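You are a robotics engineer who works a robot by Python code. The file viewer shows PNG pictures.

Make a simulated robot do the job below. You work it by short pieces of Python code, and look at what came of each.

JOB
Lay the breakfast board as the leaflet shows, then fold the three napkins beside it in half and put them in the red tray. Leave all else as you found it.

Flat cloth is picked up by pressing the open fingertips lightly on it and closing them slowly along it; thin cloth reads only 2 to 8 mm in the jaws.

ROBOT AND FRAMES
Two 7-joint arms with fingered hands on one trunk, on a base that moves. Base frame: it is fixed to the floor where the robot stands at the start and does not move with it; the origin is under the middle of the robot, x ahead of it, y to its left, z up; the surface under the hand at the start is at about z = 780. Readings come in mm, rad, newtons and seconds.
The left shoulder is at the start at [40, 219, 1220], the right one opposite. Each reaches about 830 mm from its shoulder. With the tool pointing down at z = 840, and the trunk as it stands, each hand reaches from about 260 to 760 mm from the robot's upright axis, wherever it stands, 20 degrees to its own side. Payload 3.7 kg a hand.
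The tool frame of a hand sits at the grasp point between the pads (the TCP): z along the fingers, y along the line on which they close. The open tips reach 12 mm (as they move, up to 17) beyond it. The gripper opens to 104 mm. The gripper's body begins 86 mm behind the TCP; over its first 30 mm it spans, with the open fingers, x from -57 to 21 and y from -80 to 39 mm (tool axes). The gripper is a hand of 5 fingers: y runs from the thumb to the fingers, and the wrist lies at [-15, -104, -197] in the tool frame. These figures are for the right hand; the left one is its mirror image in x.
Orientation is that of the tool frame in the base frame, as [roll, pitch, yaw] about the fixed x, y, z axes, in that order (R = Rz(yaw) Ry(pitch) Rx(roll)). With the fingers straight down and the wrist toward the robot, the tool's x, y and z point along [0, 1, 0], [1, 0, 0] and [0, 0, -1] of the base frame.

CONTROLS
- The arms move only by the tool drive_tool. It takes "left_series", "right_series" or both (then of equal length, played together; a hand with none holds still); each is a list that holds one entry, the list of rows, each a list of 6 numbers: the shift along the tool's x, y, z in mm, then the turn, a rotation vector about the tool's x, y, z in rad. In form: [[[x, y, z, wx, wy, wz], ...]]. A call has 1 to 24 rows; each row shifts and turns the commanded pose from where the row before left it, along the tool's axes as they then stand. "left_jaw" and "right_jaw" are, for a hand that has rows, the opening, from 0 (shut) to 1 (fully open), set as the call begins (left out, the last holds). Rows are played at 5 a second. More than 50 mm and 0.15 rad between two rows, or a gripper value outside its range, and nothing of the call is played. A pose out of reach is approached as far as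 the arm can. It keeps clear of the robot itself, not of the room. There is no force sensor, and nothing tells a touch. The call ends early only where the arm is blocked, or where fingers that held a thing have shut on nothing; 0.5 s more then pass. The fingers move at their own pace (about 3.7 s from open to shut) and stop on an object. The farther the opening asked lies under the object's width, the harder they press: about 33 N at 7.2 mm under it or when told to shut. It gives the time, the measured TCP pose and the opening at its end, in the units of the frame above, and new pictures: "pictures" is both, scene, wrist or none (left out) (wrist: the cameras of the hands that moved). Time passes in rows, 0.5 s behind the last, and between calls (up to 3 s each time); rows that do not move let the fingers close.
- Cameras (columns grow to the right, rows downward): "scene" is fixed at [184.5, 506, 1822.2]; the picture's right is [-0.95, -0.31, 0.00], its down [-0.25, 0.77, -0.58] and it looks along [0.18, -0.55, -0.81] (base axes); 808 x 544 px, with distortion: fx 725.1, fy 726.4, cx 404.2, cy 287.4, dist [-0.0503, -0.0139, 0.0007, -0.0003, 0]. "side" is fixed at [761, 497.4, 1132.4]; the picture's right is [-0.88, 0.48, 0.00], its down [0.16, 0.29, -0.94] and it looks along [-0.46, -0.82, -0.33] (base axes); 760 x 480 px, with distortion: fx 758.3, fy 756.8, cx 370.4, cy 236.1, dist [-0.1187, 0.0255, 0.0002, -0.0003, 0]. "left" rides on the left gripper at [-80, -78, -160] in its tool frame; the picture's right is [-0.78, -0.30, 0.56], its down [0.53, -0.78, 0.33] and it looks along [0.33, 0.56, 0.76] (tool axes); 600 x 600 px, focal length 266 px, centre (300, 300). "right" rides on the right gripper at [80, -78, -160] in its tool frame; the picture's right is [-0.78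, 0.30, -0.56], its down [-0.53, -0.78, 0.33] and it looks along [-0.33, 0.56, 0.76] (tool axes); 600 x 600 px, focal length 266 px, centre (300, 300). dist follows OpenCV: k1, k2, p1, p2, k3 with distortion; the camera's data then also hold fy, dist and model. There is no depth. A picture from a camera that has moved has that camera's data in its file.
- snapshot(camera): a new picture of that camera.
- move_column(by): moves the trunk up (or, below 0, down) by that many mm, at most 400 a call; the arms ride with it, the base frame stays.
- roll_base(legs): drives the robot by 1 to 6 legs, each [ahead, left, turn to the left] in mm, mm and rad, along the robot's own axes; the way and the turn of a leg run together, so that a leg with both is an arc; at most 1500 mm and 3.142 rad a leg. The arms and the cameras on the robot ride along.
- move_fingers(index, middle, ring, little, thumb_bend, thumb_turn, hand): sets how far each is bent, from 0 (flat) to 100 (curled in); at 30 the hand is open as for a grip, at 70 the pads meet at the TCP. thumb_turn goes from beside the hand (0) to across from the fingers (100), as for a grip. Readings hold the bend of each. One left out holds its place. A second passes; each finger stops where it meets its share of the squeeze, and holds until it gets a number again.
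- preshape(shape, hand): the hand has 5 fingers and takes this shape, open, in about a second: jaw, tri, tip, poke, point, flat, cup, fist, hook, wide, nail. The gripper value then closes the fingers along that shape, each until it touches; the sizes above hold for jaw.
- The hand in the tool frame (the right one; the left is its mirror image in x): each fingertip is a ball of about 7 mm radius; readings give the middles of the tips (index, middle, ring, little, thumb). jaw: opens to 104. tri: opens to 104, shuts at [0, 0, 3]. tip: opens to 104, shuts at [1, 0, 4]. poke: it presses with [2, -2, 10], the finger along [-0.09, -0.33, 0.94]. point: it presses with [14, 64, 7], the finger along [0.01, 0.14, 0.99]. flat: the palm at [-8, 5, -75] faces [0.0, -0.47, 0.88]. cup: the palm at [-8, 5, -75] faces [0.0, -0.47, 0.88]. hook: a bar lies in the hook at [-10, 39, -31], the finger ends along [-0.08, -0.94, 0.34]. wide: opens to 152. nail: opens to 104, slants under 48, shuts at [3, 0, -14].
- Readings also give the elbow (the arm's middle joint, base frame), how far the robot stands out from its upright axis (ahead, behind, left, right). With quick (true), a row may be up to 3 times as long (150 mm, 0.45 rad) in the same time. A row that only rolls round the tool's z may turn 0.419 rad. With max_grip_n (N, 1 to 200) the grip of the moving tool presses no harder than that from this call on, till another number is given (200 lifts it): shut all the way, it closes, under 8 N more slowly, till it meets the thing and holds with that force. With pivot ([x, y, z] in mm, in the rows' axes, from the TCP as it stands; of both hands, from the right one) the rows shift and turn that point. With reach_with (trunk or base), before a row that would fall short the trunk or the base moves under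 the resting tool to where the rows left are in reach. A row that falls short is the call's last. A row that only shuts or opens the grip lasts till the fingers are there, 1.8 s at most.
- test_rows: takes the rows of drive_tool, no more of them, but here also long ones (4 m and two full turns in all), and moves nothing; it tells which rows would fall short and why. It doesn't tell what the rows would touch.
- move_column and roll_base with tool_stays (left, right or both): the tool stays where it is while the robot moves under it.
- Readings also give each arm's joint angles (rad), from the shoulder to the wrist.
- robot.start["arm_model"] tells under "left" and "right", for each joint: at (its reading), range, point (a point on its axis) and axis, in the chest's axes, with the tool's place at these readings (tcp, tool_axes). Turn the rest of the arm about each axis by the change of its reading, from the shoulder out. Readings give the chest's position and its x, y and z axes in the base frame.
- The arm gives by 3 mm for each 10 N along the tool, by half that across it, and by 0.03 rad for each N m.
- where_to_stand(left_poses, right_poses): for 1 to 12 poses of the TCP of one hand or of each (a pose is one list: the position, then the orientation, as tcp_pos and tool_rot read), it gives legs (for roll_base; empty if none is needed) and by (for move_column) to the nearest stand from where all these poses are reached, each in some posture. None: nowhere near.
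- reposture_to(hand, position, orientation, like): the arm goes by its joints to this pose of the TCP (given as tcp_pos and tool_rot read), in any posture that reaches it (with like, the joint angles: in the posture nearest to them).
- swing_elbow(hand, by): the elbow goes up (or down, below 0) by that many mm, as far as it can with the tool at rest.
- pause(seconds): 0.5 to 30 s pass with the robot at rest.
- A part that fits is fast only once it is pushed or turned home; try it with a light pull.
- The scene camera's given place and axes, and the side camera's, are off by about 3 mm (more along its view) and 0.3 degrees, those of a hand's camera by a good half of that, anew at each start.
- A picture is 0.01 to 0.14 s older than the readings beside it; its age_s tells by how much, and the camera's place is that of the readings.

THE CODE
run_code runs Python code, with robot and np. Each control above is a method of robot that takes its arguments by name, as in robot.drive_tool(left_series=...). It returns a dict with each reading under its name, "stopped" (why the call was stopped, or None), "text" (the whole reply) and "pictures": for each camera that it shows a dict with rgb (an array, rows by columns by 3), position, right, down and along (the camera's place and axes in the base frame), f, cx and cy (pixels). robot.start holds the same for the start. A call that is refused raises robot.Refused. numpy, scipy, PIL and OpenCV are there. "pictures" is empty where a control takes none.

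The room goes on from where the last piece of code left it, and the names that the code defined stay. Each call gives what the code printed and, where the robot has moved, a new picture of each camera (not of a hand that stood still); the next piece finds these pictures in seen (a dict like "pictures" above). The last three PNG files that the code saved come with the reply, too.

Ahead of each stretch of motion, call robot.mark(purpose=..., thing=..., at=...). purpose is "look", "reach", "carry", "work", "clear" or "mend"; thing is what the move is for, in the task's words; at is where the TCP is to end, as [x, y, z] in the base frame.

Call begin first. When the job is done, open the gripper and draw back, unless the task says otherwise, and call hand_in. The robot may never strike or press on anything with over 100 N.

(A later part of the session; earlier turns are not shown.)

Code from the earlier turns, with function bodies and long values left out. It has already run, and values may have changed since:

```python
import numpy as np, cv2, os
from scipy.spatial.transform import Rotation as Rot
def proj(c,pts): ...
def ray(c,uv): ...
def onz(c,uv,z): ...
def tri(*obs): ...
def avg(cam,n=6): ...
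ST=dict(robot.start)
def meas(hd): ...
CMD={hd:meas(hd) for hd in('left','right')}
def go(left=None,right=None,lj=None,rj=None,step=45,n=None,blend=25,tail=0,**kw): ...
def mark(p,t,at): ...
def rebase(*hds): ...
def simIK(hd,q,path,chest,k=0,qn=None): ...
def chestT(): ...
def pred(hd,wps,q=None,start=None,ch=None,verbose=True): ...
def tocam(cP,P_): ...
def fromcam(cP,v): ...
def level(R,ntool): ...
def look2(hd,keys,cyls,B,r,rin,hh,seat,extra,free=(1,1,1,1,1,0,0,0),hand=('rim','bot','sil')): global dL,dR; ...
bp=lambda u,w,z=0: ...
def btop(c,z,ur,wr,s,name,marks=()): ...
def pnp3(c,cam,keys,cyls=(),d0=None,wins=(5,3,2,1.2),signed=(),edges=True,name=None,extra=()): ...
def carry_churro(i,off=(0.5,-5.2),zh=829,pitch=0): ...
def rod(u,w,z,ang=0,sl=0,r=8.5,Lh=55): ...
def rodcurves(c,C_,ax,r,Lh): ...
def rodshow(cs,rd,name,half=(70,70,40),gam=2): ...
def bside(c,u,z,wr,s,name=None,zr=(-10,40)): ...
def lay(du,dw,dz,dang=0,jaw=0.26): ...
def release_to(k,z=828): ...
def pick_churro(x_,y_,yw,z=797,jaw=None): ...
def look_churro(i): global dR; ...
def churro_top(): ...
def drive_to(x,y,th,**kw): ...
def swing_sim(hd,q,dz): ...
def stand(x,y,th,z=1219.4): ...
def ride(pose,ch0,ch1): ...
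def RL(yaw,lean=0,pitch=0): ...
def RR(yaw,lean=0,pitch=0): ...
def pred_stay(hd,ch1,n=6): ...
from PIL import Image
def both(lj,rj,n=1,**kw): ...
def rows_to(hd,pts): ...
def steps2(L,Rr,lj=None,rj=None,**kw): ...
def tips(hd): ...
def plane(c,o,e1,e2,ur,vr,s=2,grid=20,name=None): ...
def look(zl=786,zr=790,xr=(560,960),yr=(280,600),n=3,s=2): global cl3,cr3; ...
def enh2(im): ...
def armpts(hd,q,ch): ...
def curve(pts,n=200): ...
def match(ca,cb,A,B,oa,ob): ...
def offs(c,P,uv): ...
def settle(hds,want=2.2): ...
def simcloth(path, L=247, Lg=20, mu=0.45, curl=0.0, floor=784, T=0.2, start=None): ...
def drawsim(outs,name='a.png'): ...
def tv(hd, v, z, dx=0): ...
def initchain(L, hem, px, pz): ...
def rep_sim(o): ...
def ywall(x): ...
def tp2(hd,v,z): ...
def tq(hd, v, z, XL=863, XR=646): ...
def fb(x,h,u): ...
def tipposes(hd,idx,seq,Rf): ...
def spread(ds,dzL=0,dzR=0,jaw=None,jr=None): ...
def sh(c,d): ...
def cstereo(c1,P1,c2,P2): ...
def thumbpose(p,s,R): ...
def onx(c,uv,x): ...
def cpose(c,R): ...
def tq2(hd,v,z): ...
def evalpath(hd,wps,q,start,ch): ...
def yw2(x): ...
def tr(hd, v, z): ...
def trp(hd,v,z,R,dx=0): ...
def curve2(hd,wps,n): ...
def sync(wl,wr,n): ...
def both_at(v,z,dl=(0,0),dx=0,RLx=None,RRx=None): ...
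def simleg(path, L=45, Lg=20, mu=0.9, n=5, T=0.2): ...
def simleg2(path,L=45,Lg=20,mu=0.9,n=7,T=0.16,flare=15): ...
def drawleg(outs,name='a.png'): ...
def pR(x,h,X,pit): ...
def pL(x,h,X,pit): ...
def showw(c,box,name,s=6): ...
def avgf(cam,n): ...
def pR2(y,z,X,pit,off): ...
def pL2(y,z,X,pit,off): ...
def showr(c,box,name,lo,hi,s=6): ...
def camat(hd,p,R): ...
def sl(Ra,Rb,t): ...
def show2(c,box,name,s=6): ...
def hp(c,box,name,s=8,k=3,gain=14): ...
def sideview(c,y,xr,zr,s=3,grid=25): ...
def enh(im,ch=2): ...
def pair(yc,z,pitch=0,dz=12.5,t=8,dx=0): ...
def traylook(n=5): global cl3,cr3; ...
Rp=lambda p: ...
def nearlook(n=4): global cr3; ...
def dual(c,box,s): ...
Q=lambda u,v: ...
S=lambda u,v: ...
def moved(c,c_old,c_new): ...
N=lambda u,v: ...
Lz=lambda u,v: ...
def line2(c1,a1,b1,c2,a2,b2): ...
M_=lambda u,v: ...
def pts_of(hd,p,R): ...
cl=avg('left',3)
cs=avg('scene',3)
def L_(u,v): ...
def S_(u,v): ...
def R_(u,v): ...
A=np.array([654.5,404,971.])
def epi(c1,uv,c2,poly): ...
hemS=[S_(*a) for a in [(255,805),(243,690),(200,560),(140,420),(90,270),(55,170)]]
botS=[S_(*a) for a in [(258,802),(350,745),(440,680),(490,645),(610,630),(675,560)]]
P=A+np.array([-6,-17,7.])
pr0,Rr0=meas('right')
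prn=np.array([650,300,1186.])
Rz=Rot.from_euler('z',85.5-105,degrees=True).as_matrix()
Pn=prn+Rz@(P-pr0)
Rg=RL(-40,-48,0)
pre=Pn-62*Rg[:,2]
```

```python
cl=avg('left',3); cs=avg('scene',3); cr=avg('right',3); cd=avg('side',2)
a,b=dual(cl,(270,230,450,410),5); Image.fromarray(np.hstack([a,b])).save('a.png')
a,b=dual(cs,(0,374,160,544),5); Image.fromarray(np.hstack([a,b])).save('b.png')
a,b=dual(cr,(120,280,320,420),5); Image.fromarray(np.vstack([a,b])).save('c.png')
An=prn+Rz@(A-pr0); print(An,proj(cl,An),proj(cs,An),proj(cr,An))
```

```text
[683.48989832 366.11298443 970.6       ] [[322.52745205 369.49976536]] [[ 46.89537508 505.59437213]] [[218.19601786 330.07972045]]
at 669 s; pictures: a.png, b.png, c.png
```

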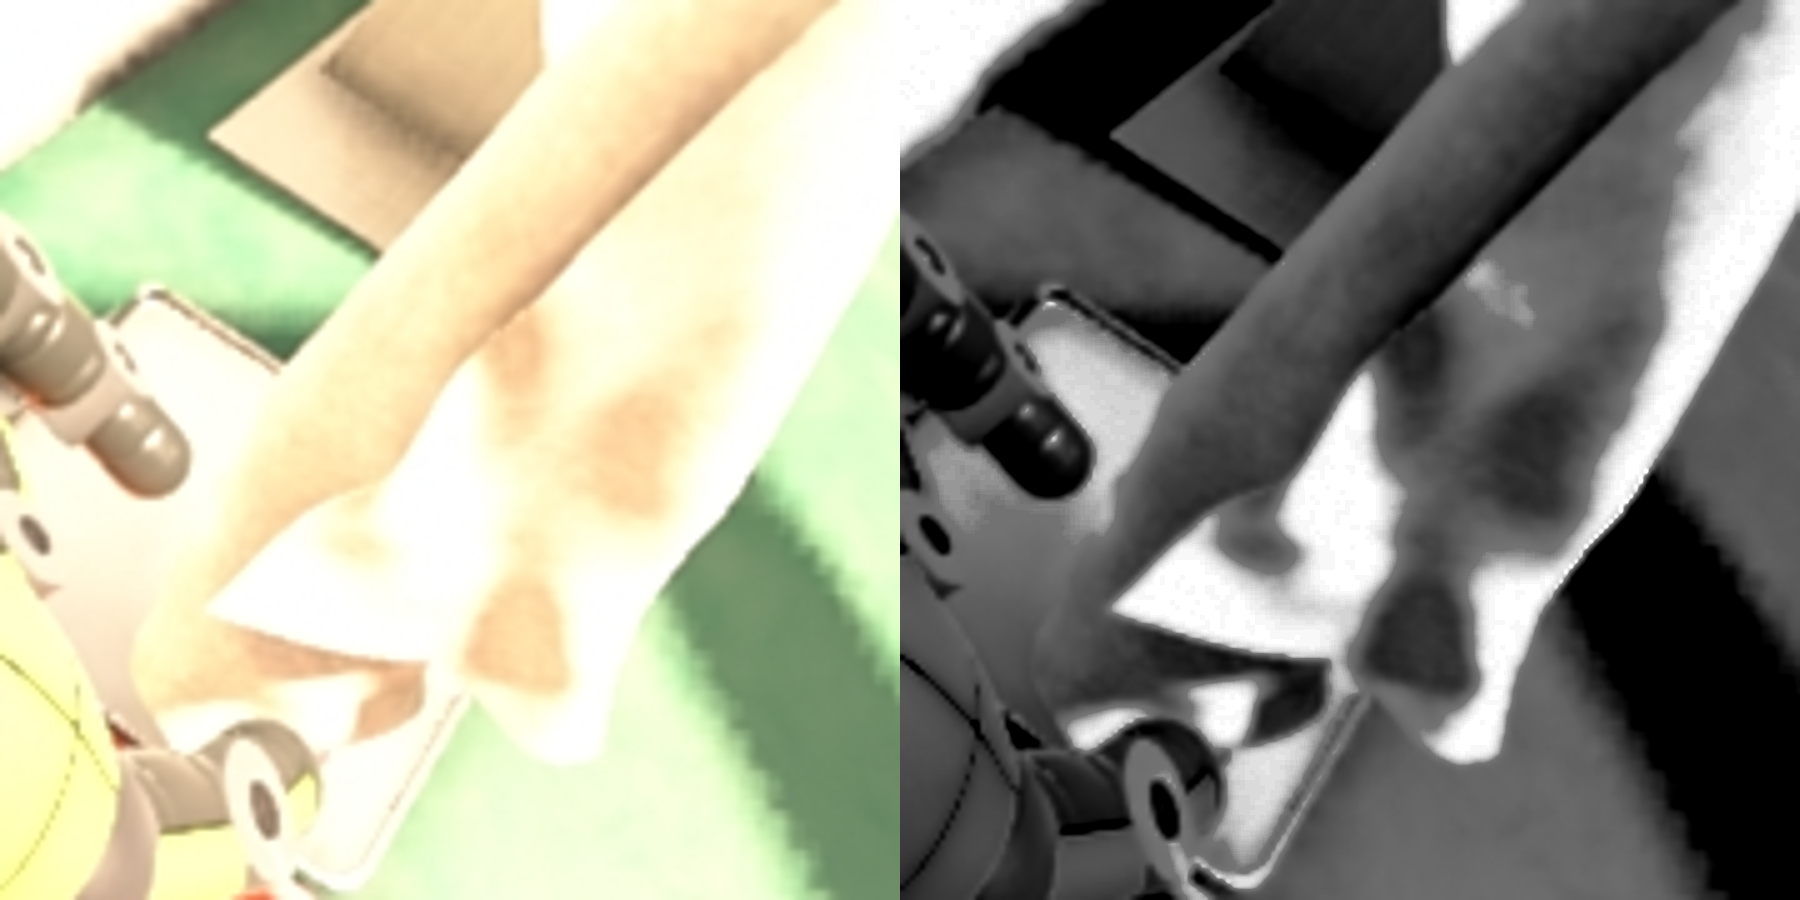

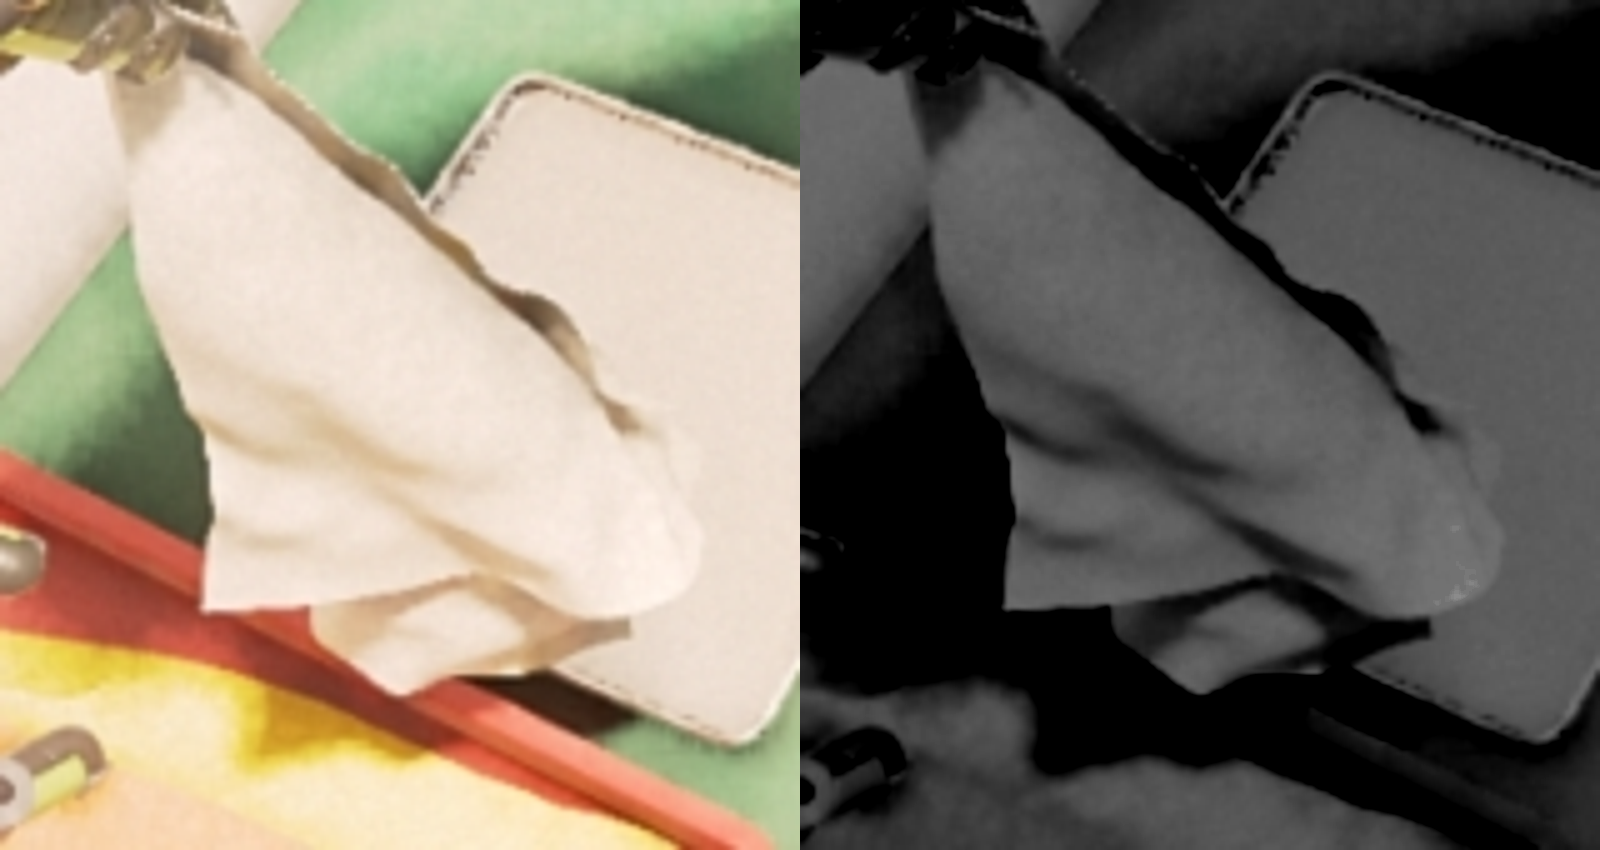

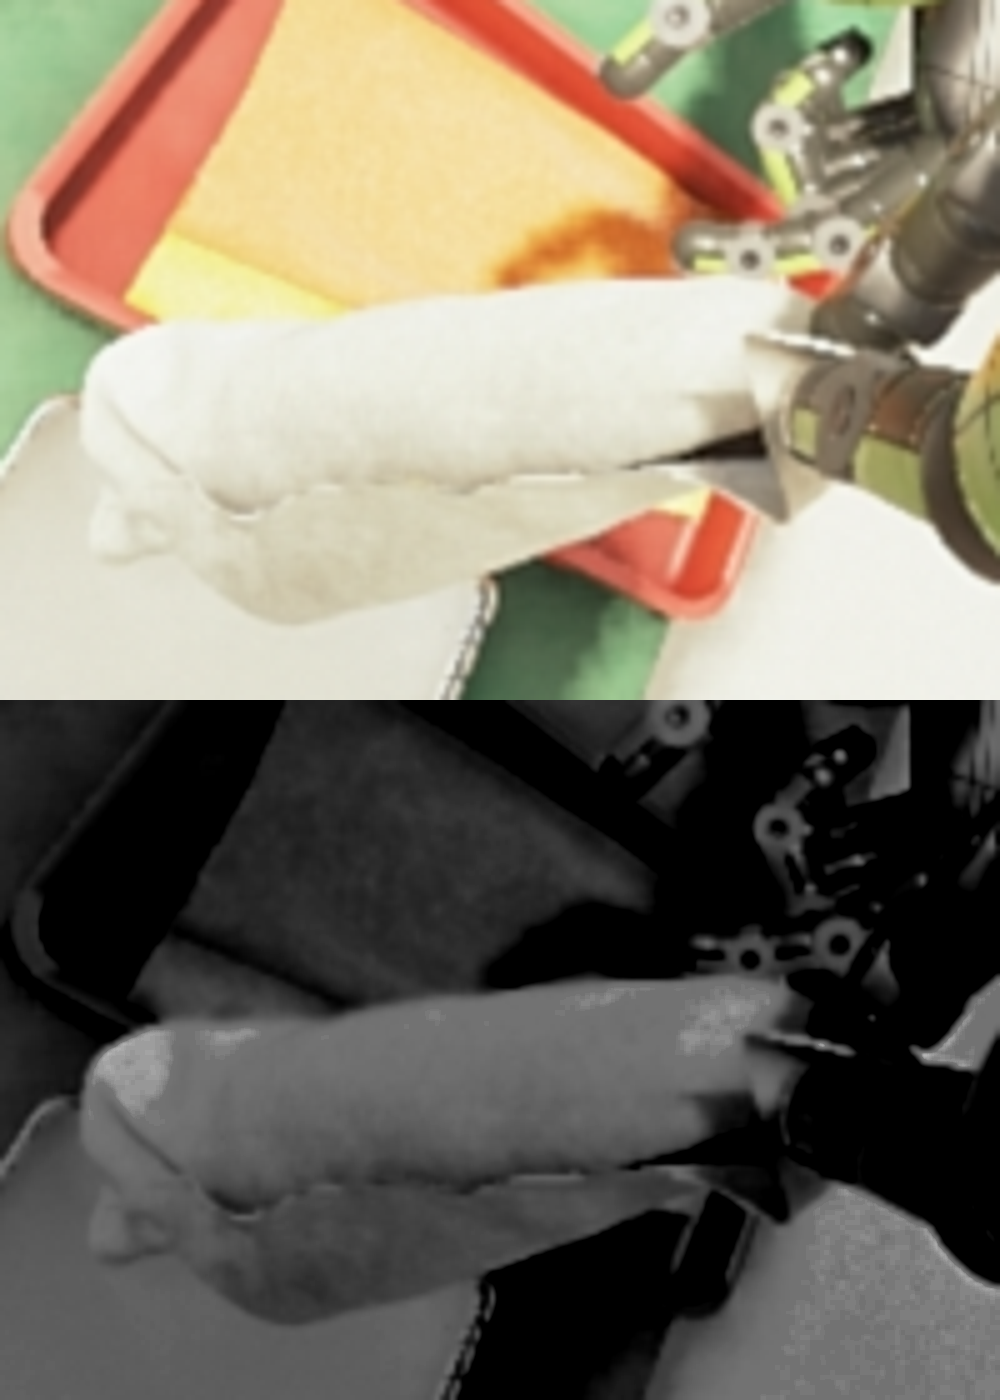

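```python
def L_(u,v): return (270+u/5-0.4,230+v/5-0.4)
def S_(u,v): return (0+u/5-0.4,374+v/5-0.4)
A,e=tri((cl,L_(206,611)),(cs,S_(202,611))); print(A,e)
hemS=[S_(*a) for a in [(202,611),(213,520),(205,430),(188,410),(165,340),(135,250),(128,160)]]
botS=[S_(*a) for a in [(202,611),(310,606),(400,592),(480,575),(560,612),(630,615)]]
H=[epi(cl,L_(*uv),cs,hemS) for uv in [(260,555),(320,505),(385,475),(440,390),(520,315),(620,210)]]
B=[epi(cl,L_(*uv),cs,botS) for uv in [(260,628),(320,645),(380,660),(430,662)]]
for h in H+B: print(h)
pl,Rl=meas('left')
print('tool frame'); 
for x in [A]+[h[1] for h in H+B]: print(((x-pl)@Rl).round(1))
print('flute low',tri((cl,L_(185,750)),(cs,S_(400,693))),tri((cl,L_(135,660)),(cs,S_(312,625))))
print(tips('left'))
T=tips('left')
print('index in scene',proj(cs,T[0]),S_(25,565),'thumb',proj(cs,T[4]),S_(82,750))
print('index in left',proj(cl,T[0]),L_(152,460),'thumb',proj(cl,T[4]),L_(275,765))
Image.fromarray(cd['rgb']).save('a.png')
```

```text
[700.6 357.3 968.5] [1.1, 0.8]
(0.2, array([697.9, 348.3, 982. ]), array([ 41.28965517, 485.13103448]))
(0.30000000000000004, array([693.1, 342.7, 997. ]), array([ 42.2, 477.6]))
(0.0, array([ 686.2,  342.1, 1012.8]), array([ 41.86896552, 473.87586207]))
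(0.30000000000000004, array([ 685.8,  333.8, 1028.2]), array([ 40.87586207, 462.70344828]))
(0.2, array([ 681.7,  332.1, 1049.4]), array([ 37.04137931, 455.11724138]))
(0.2, array([ 677.7,  328.3, 1071.5]), array([ 33.86896552, 445.46206897]))
(0.0, array([690.9, 357.7, 976.3]), array([ 43.72413793, 495.62758621]))
(0.0, array([680.3, 353.2, 975.5]), array([ 53.40689655, 495.17931034]))
(0.0, array([669.8, 349.3, 976.3]), array([ 62.22068966, 494.70344828]))
(0.0, array([662.9, 350.4, 986.1]), array([ 63.46206897, 494.51034483]))
tool frame
[21.3 19.6 51.9]
[ 5.5 23.4 49.2]
[-10.6  23.4  44.6]
[-25.6  18.6  37.6]
[-41.4  23.7  32.2]
[-59.8  21.7  20.9]
[-79.8  21.1  10.1]
[11.5 12.  51.1]
[ 5.1  6.8 59.3]
[-2.   1.4 65.9]
[-11.7  -4.6  62. ]
flute low (array([691.7, 341.9, 879.8]), [2.7, 2.4]) (array([713. , 338.1, 899. ]), [1.6, 1.4])
left tool [[-0.1, 26.1, 4.1], [0.0, -27.1, 2.9]] base [[719.1, 369.2, 1016.5], [679.2, 404.4, 1017.1]]
[[ 719.09190482  369.23955367 1016.46467283]
 [ 724.35621187  421.56330286 1044.88987894]
 [ 732.87716905  436.67867182 1037.11756206]
 [ 739.49505892  447.24891455 1034.67348712]
 [ 679.15320428  404.39892173 1017.10423292]]
left tool [[-0.1, 26.1, 4.1], [0.0, -27.1, 2.9]] base [[719.1, 369.2, 1016.5], [679.2, 404.4, 1017.1]]
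index in scene [[  4.05160058 484.93079686]] (4.6, 486.6) thumb [[ 14.90534774 524.15316768]] (15.999999999999998, 523.6)
index in left [[297.70563355 321.86685332]] (300.0, 321.6) thumb [[319.62179286 386.61989289]] (324.6, 382.6)
at 669 s; pictures: a.png
```

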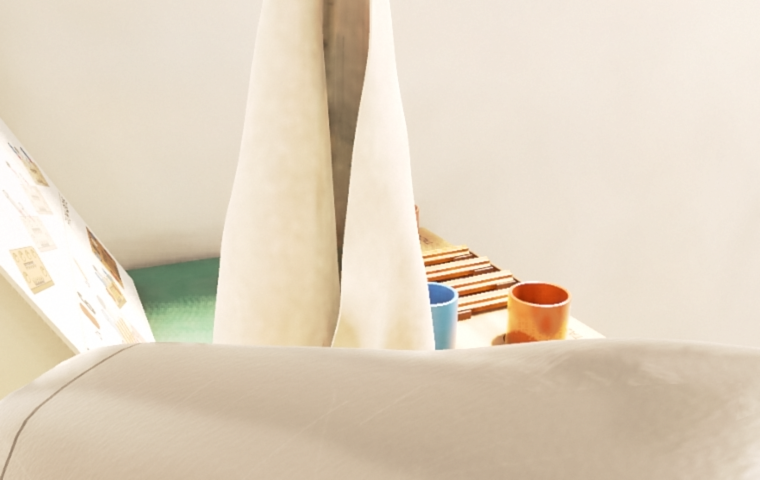

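```python
h=np.array([693.1,342.7,997.])-A; h/=np.linalg.norm(h)
def plane(c,a,b):
    n=np.cross(ray(c,a)[0],ray(c,b)[0]); return n/np.linalg.norm(n)
n1=plane(cl,L_(206,611),L_(350,653)); n2=plane(cs,S_(202,611),S_(380,596))
for n in (n1,n2):
    e=np.cross(n,h); e/=np.linalg.norm(e); e=e if e[0]<0 else -e
    print('e',e.round(2),'normal',np.cross(h,e).round(2))
print(n1,n2,np.cross(n1,n2),h)
# silhouettes at z slices
for z in (975,1000,1030):
    print('z',z)
    for nm,c,pts in (('left outer',cl,[L_(*a) for a in [(135,660),(190,560),(235,470),(275,385),(380,260),(540,75)]]),
                     ('side outer',cd,[(214,340),(220,250),(235,170),(250,80)]),('side inner',cd,[(333,340),(338,290),(334,200),(326,80)]),
                     ('right outer',cr,[(120+u/5,280+v/5) for u,v in [(290,622),(400,603),(500,570),(600,530),(700,490)]])):
        print('  ',nm,[tuple(np.round(np.ravel(onz(c,uv,z))[:2]).astype(int).tolist()) for uv in pts])
print(cl['position'],cr['position'])
```

```text
e [-0.69 -0.55 -0.46] normal [ 0.68 -0.71 -0.18]
e [-0.72 -0.52 -0.46] normal [ 0.65 -0.73 -0.2 ]
[-0.29681667  0.80634837 -0.51156834] [-0.37592491  0.84788221 -0.37386659] [0.13228298 0.08134144 0.05146086] [-0.22804254 -0.44392282  0.86656167]
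z 975
   left outer [(706, 377), (709, 353), (712, 330), (716, 305), (714, 255), (710, 157)]
   side outer [(676, 197), (636, 87), (565, -89), (363, -600)]
   side inner [(628, 223), (601, 174), (531, 28), (264, -540)]
   right outer [(674, 258), (699, 270), (723, 287), (748, 307), (778, 331)]
z 1000
   left outer [(703, 390), (706, 369), (709, 348), (712, 327), (711, 283), (707, 196)]
   side outer [(689, 245), (656, 152), (596, 4), (426, -426)]
   side inner [(650, 267), (627, 225), (568, 103), (343, -376)]
   right outer [(664, 256), (687, 267), (709, 283), (733, 302), (760, 323)]
z 1030
   left outer [(700, 406), (702, 388), (705, 371), (707, 353), (706, 316), (703, 243)]
   side outer [(705, 302), (680, 231), (633, 116), (502, -217)]
   side inner [(675, 319), (657, 287), (612, 192), (437, -178)]
   right outer [(652, 253), (673, 264), (692, 278), (714, 295), (739, 315)]
[ 683.5  487.7 1185.9] [ 531.6  230.2 1323.2]
at 669 s; pictures: none, as the robot has not moved
```

```python
e=np.array([-0.74,-0.52,-0.42]); e-=h*(e@h); e/=np.linalg.norm(e); n=np.cross(h,e); print(e,n)
Rg=RL(-50,-47,-8); print(Rg.round(2), h@Rg, e@Rg)
P=A+16*h+15*e-4*n
st=P-36*e; print(P,st)
pred('left',[(st,Rg),(P,Rg)])
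mark('reach','white napkin',P)
r=go(left=[(st,Rg)],lj=0.22,n=6,tail=2)
cl_a=cl
cl=avg('left',3); cs=avg('scene',3)
a,b=dual(cl,(270,280,410,420),6); Image.fromarray(np.hstack([a,b])).save('a.png')
a,b=dual(cs,(0,430,114,544),7); Image.fromarray(np.hstack([a,b])).save('b.png')
```

```text
[-0.73440057 -0.50592142 -0.45243709] [ 0.63925926 -0.73957829 -0.21064557]
[[ 0.46  0.64 -0.62]
 [ 0.52 -0.76 -0.4 ]
 [-0.72 -0.14 -0.68]] [-0.96103455  0.07099666 -0.26715551] [-0.26919421 -0.02071583  0.96286309]
[683.37827367 345.56672678 976.42101267] [709.81669429 363.7798978  992.70874781]
[710. 364. 993.] q [ 1.29  0.45 -1.37  1.23  2.05 -0.98  0.14] elb [ 579.  750. 1140.] ey 750.0 817.0 ez 1140.0 margin j5 0.81 res 0.0
[683. 346. 976.] q [ 1.26  0.45 -1.41  1.32  2.   -0.89  0.22] elb [ 577.  750. 1132.] ey 750.0 750.0 ez 1132.0 margin j5 0.81 res 0.0
left t 670.8 pos [708.8 363.3 993.2] err [-1.  -0.5  0.5] [-0.002  0.001 -0.002] w 20.2 q [1.285, 0.456, -1.365, 1.243, 2.042, -0.981, 0.148] stop None
at 671 s; pictures: scene, left, side, a.png, b.png
```

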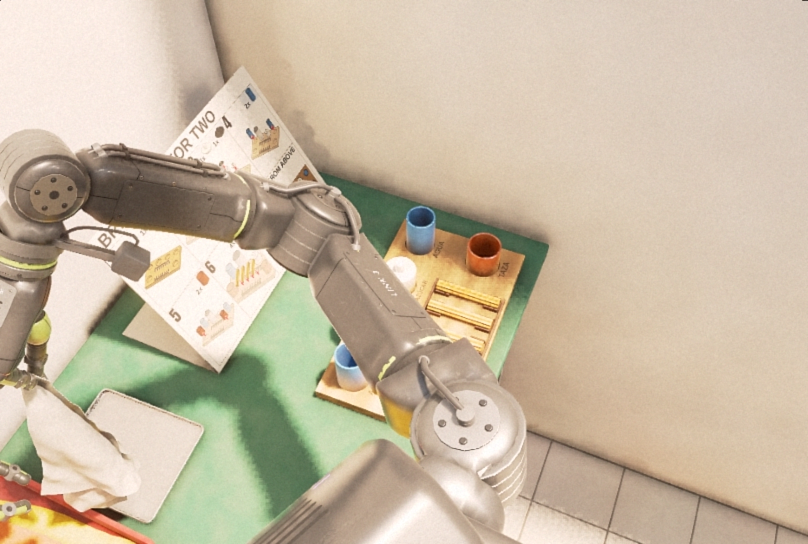

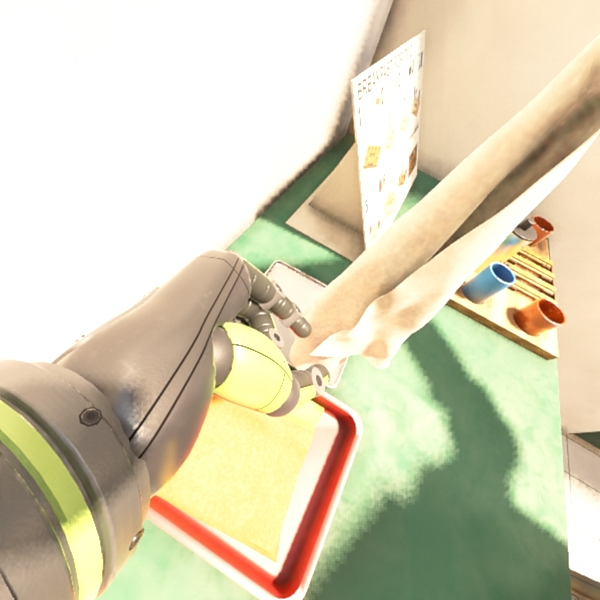

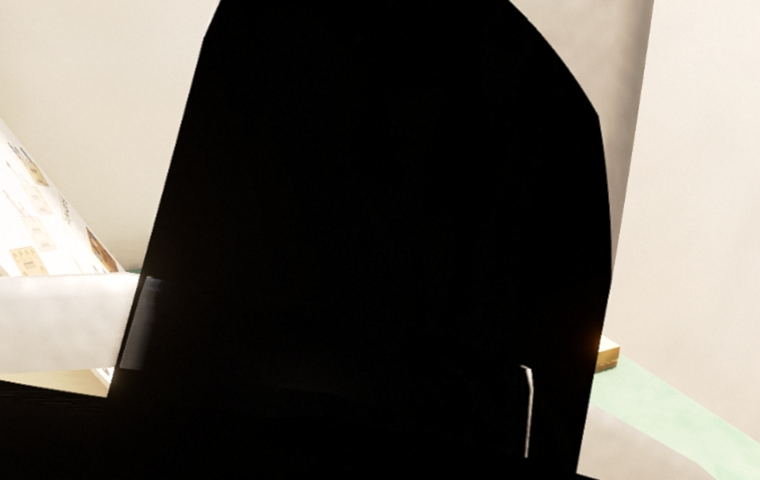

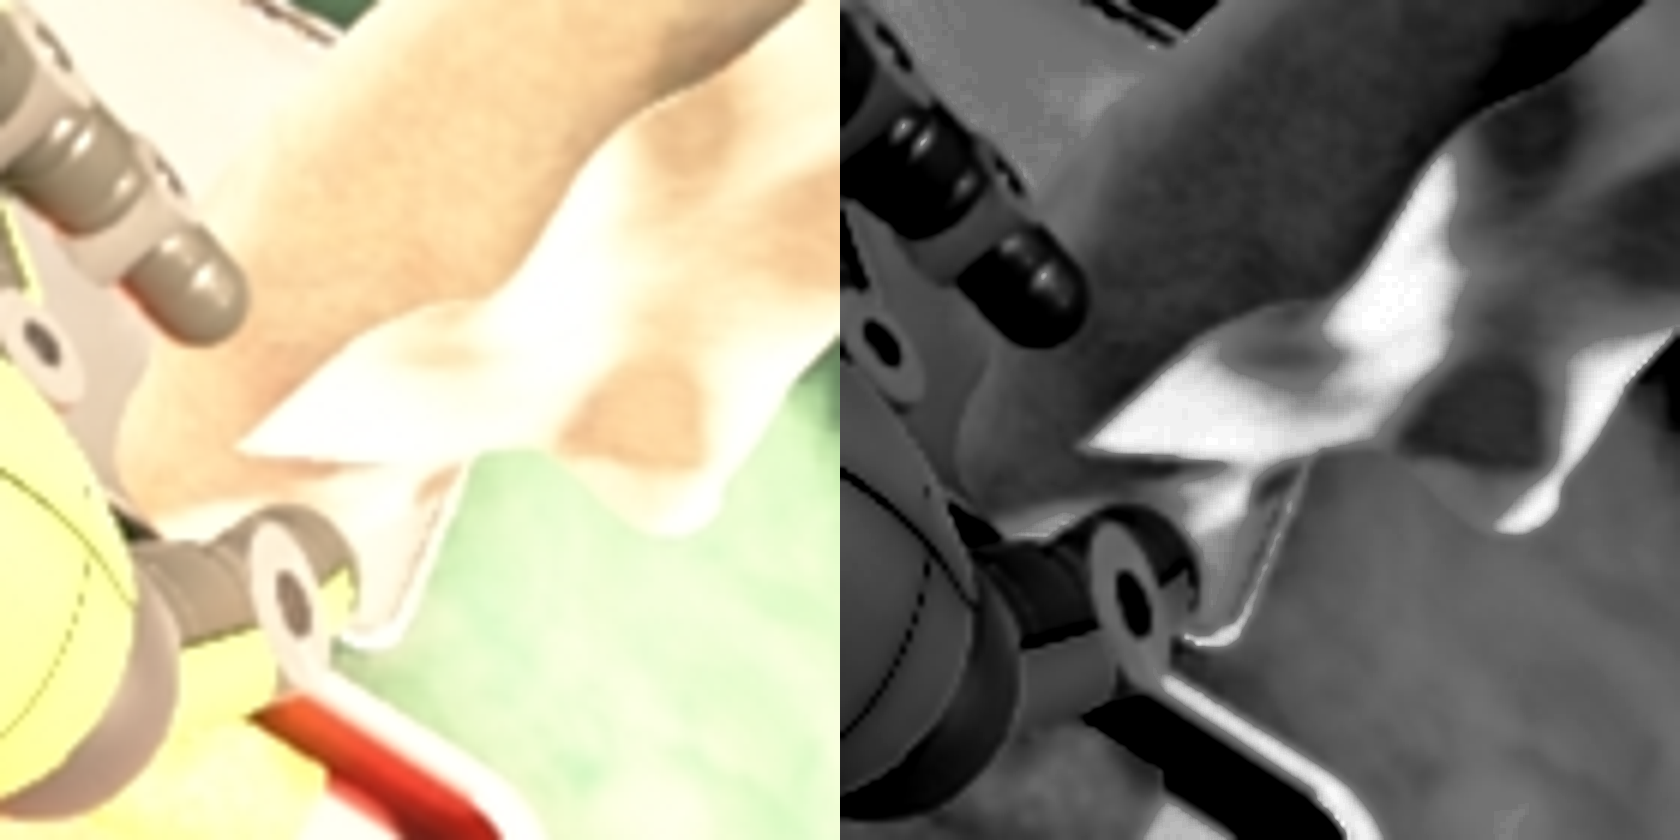

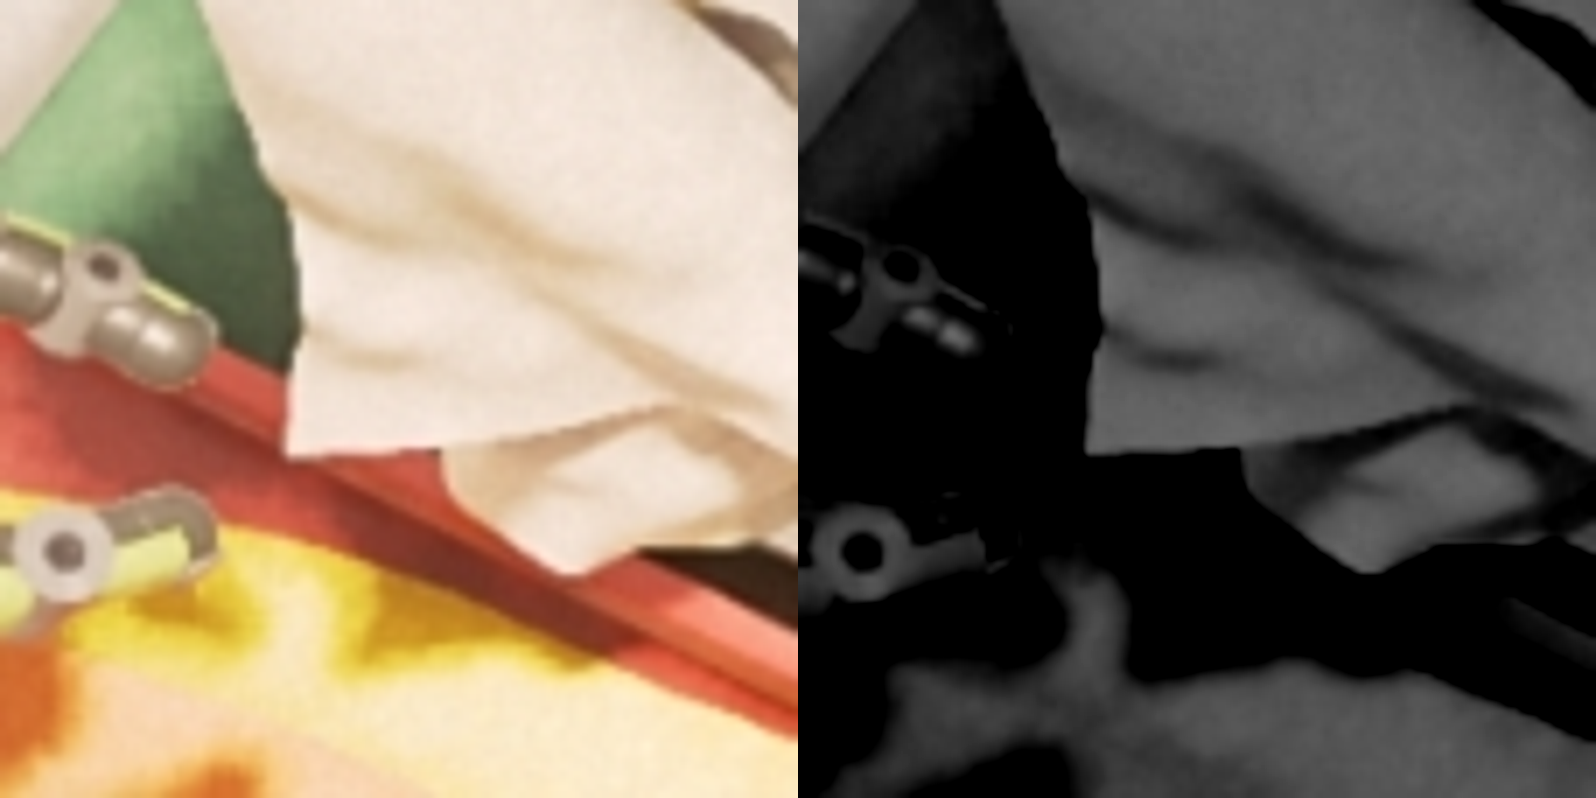

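```python
def L_(u,v): return (270+u/6-0.42,280+v/6-0.42)
def S_(u,v): return (0+u/7-0.43,430+v/7-0.43)
A2,er=tri((cl,L_(236,449)),(cs,S_(285,457))); print(A2,er, tri((cl,L_(236,449)),(cl_a,(270+206/5-.4,230+611/5-.4))))
I,er=tri((cl,L_(203,300)),(cs,S_(172,345))); print('index',I,er)
Th,er=tri((cl,L_(315,548)),(cs,S_(178,530))); print('thumb',Th,er)
T=tips('left'); pl,Rl=meas('left')
hemS=[S_(*a) for a in [(285,457),(290,390),(301,325),(290,210),(265,170),(195,0)]]
H=[epi(cl,L_(*uv),cs,hemS) for uv in [(300,385),(360,335),(420,305),(490,297),(540,230)]]
for x in [A2,I,Th]+[h_[1] for h_ in H]: print(((x-pl)@Rl).round(1))
```

```text
[702.1 355.  967. ] [2.2, 1.5] (array([701.9, 349.2, 957.3]), [0.5, 0.4])
index [716.2 349.9 993.1] [1.1, 0.7]
thumb [692.6 376.8 999.9] [3.9, 2.2]
left tool [[0.2, 18.4, 3.6], [0.3, -19.1, 3.3]] base [[718.3, 348.0, 988.1], [694.8, 376.7, 993.4]]
[11.7  5.7 25.1]
[-3.4 14.9  0.8]
[ -5.3 -21.5   0.2]
[-3.4  8.4 20.8]
[-15.1   8.7  17.7]
[-25.2   6.3  14. ]
[-34.7   0.6  10.1]
[-44.6   2.6   5.8]
at 671 s; pictures: none, as the robot has not moved
```

```python
p0,Rg_=CMD['left']
def W(v): return pl+Rl@np.array(v,float)
r=steps2([W((-1,6.5,6)),W((-2,7.5,17)),W((-3,7.5,28)),W((-3.4,7.5,36.5)),W((-3.4,7.5,36.5))],None)
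cl=avg('left',3); cs=avg('scene',3)
a,b=dual(cl,(270,280,410,420),6); Image.fromarray(np.hstack([a,b])).save('a.png')
a,b=dual(cs,(0,430,114,544),7); Image.fromarray(np.hstack([a,b])).save('b.png')
```

```text
left t 672.0 pos [688.3 341.9 969.5] err [-1.   0.6 -0.5] [-0.001  0.002  0.   ] w 20.2 q [1.244, 0.431, -1.391, 1.293, 1.986, -0.902, 0.197] stop None
at 672 s; pictures: scene, left, side, a.png, b.png
```

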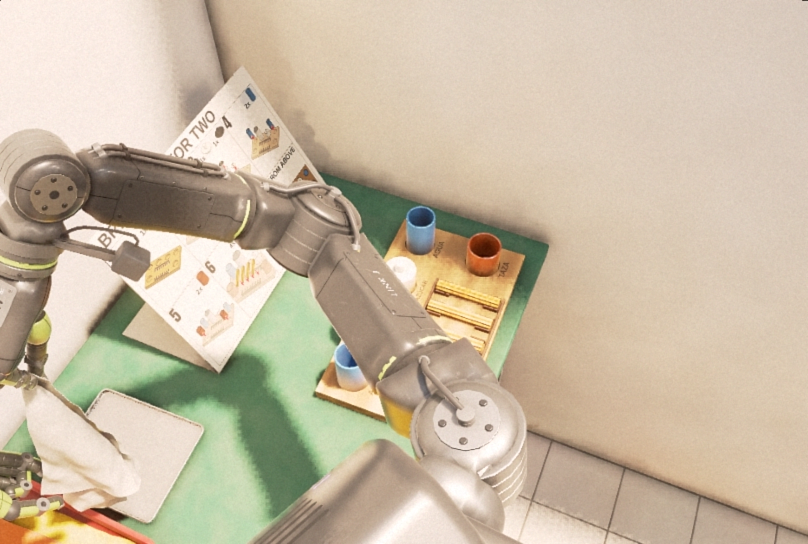

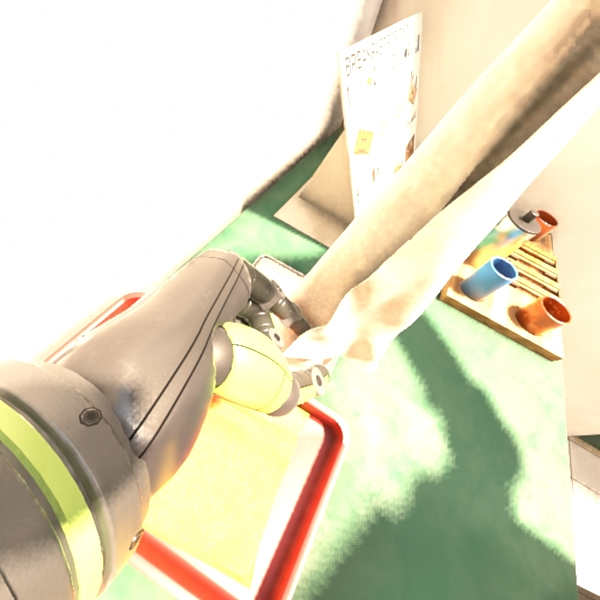

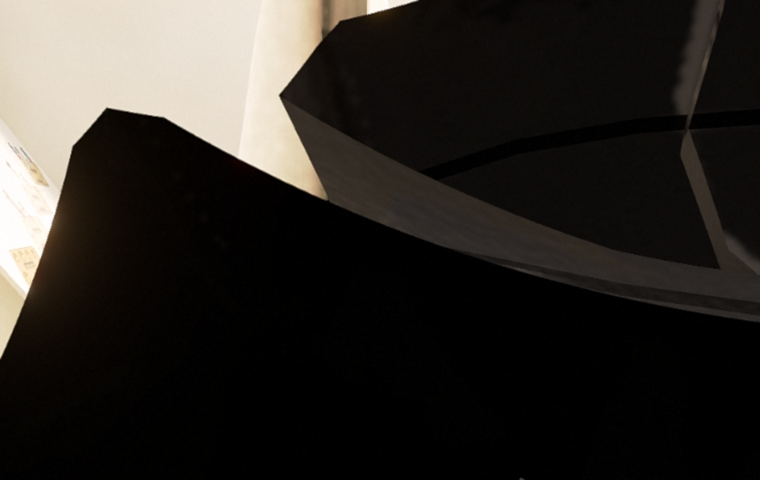

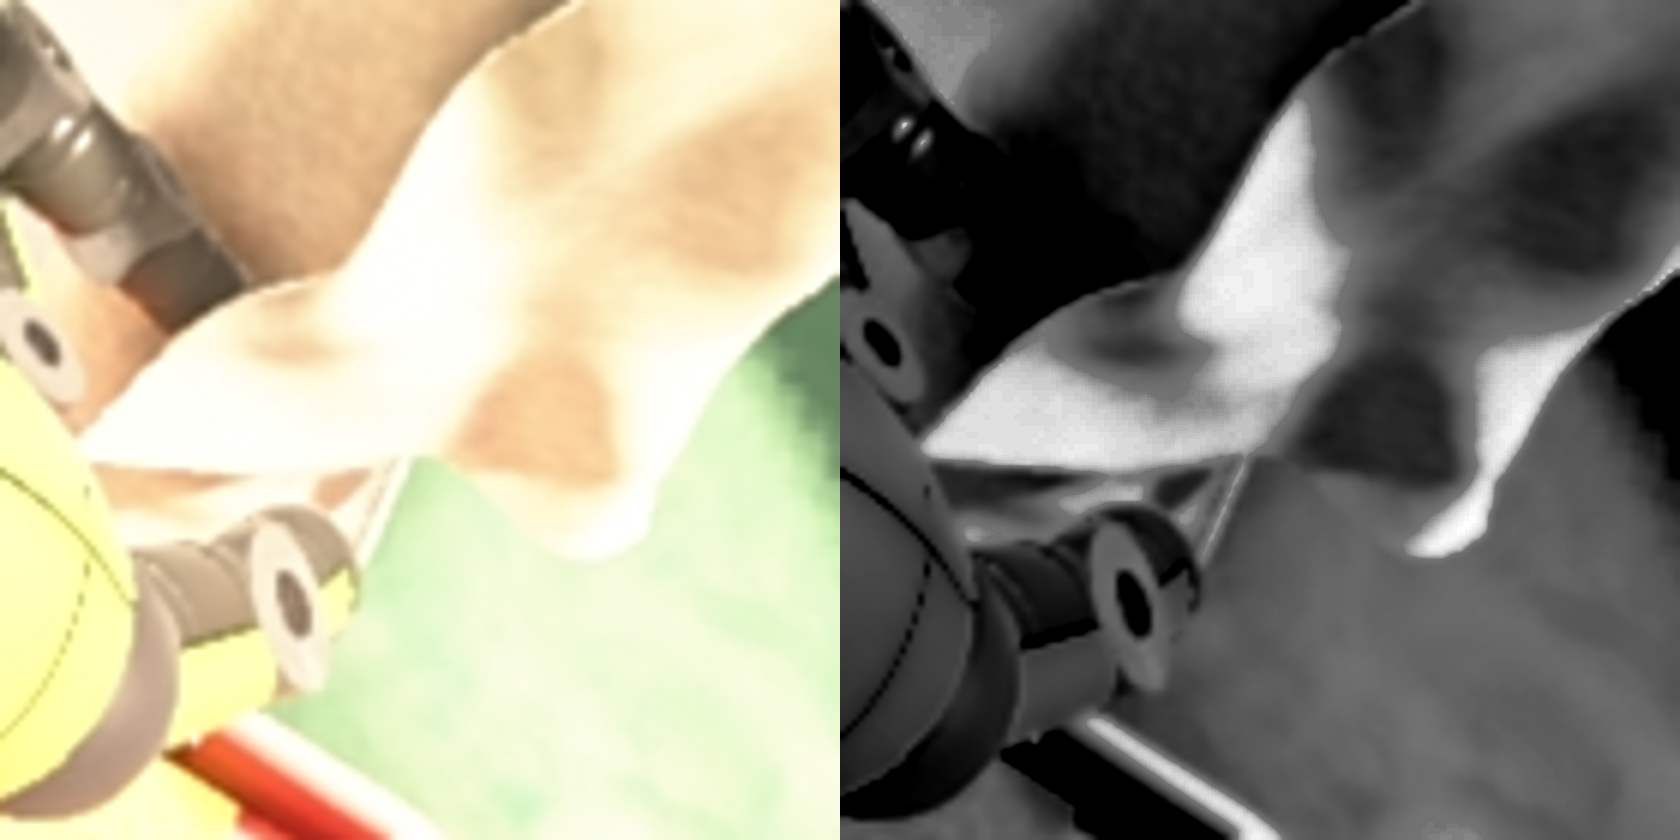

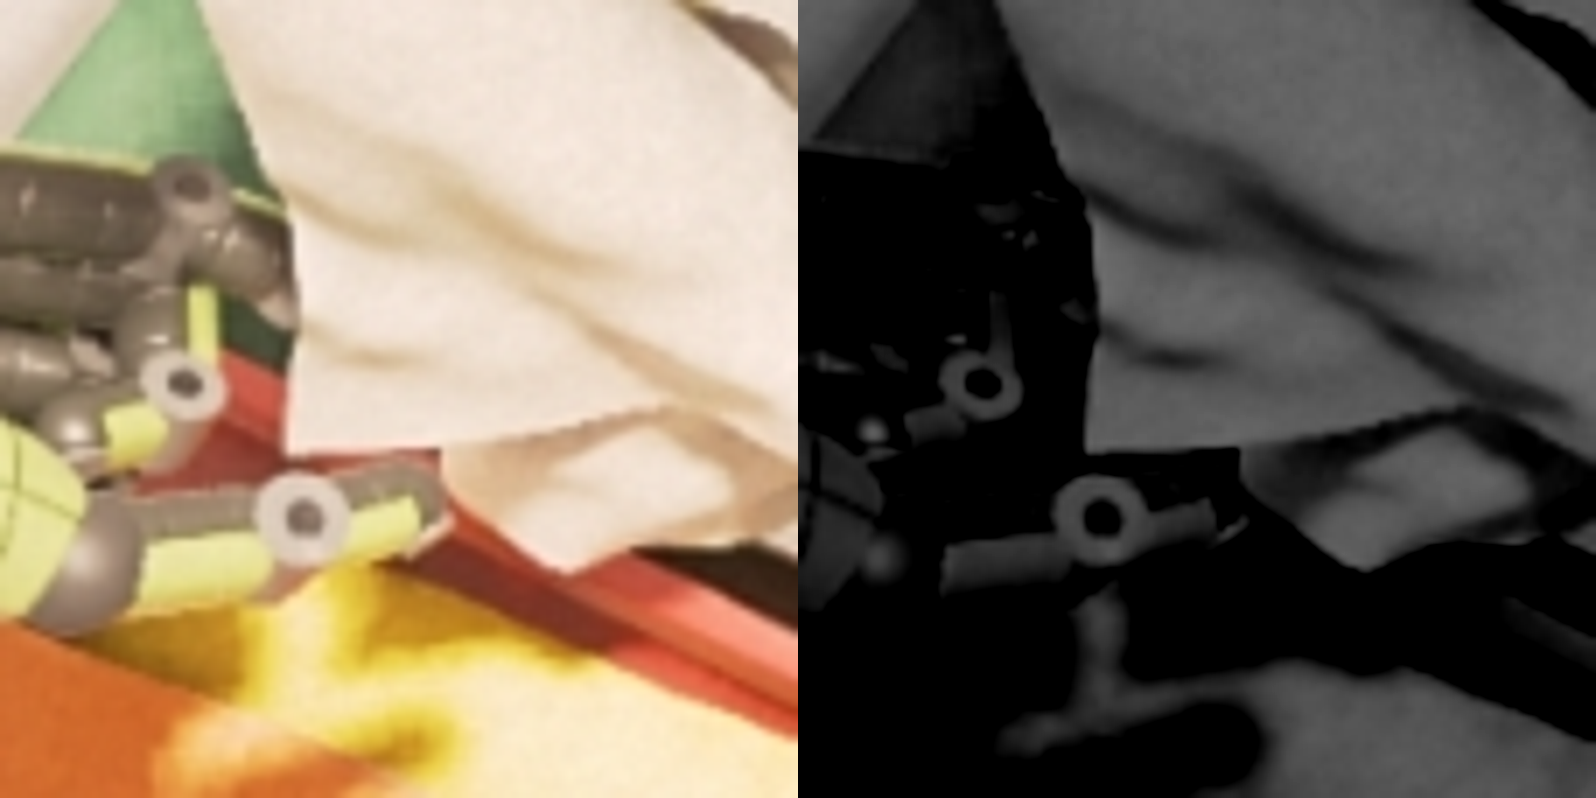

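```python
pc=W((-3.4,9,36))
r=steps2([pc]*9,None,lj=0.0,max_grip_n=6)
cl=avg('left',3); cs=avg('scene',3)
a,b=dual(cl,(270,280,410,420),6); Image.fromarray(np.hstack([a,b])).save('a.png')
a,b=dual(cs,(0,430,114,544),7); Image.fromarray(np.hstack([a,b])).save('b.png')
print(tips('left')[[0,4]])
```

```text
left t 674.3 pos [689.8 340.6 970.3] err [-0.7  0.2  0.1] [-0.001  0.002  0.   ] w 0.0 q [1.246, 0.424, -1.389, 1.283, 1.988, -0.906, 0.194] stop None
left tool [[-1.7, 4.1, 4.3], [0.6, -8.1, 4.1]] base [[689.0, 334.9, 968.1], [682.4, 345.4, 968.2]]
[[688.96051482 334.89970171 968.06575202]
 [682.36571291 345.41882878 968.22870459]]
at 674 s; pictures: scene, left, side, a.png, b.png
```

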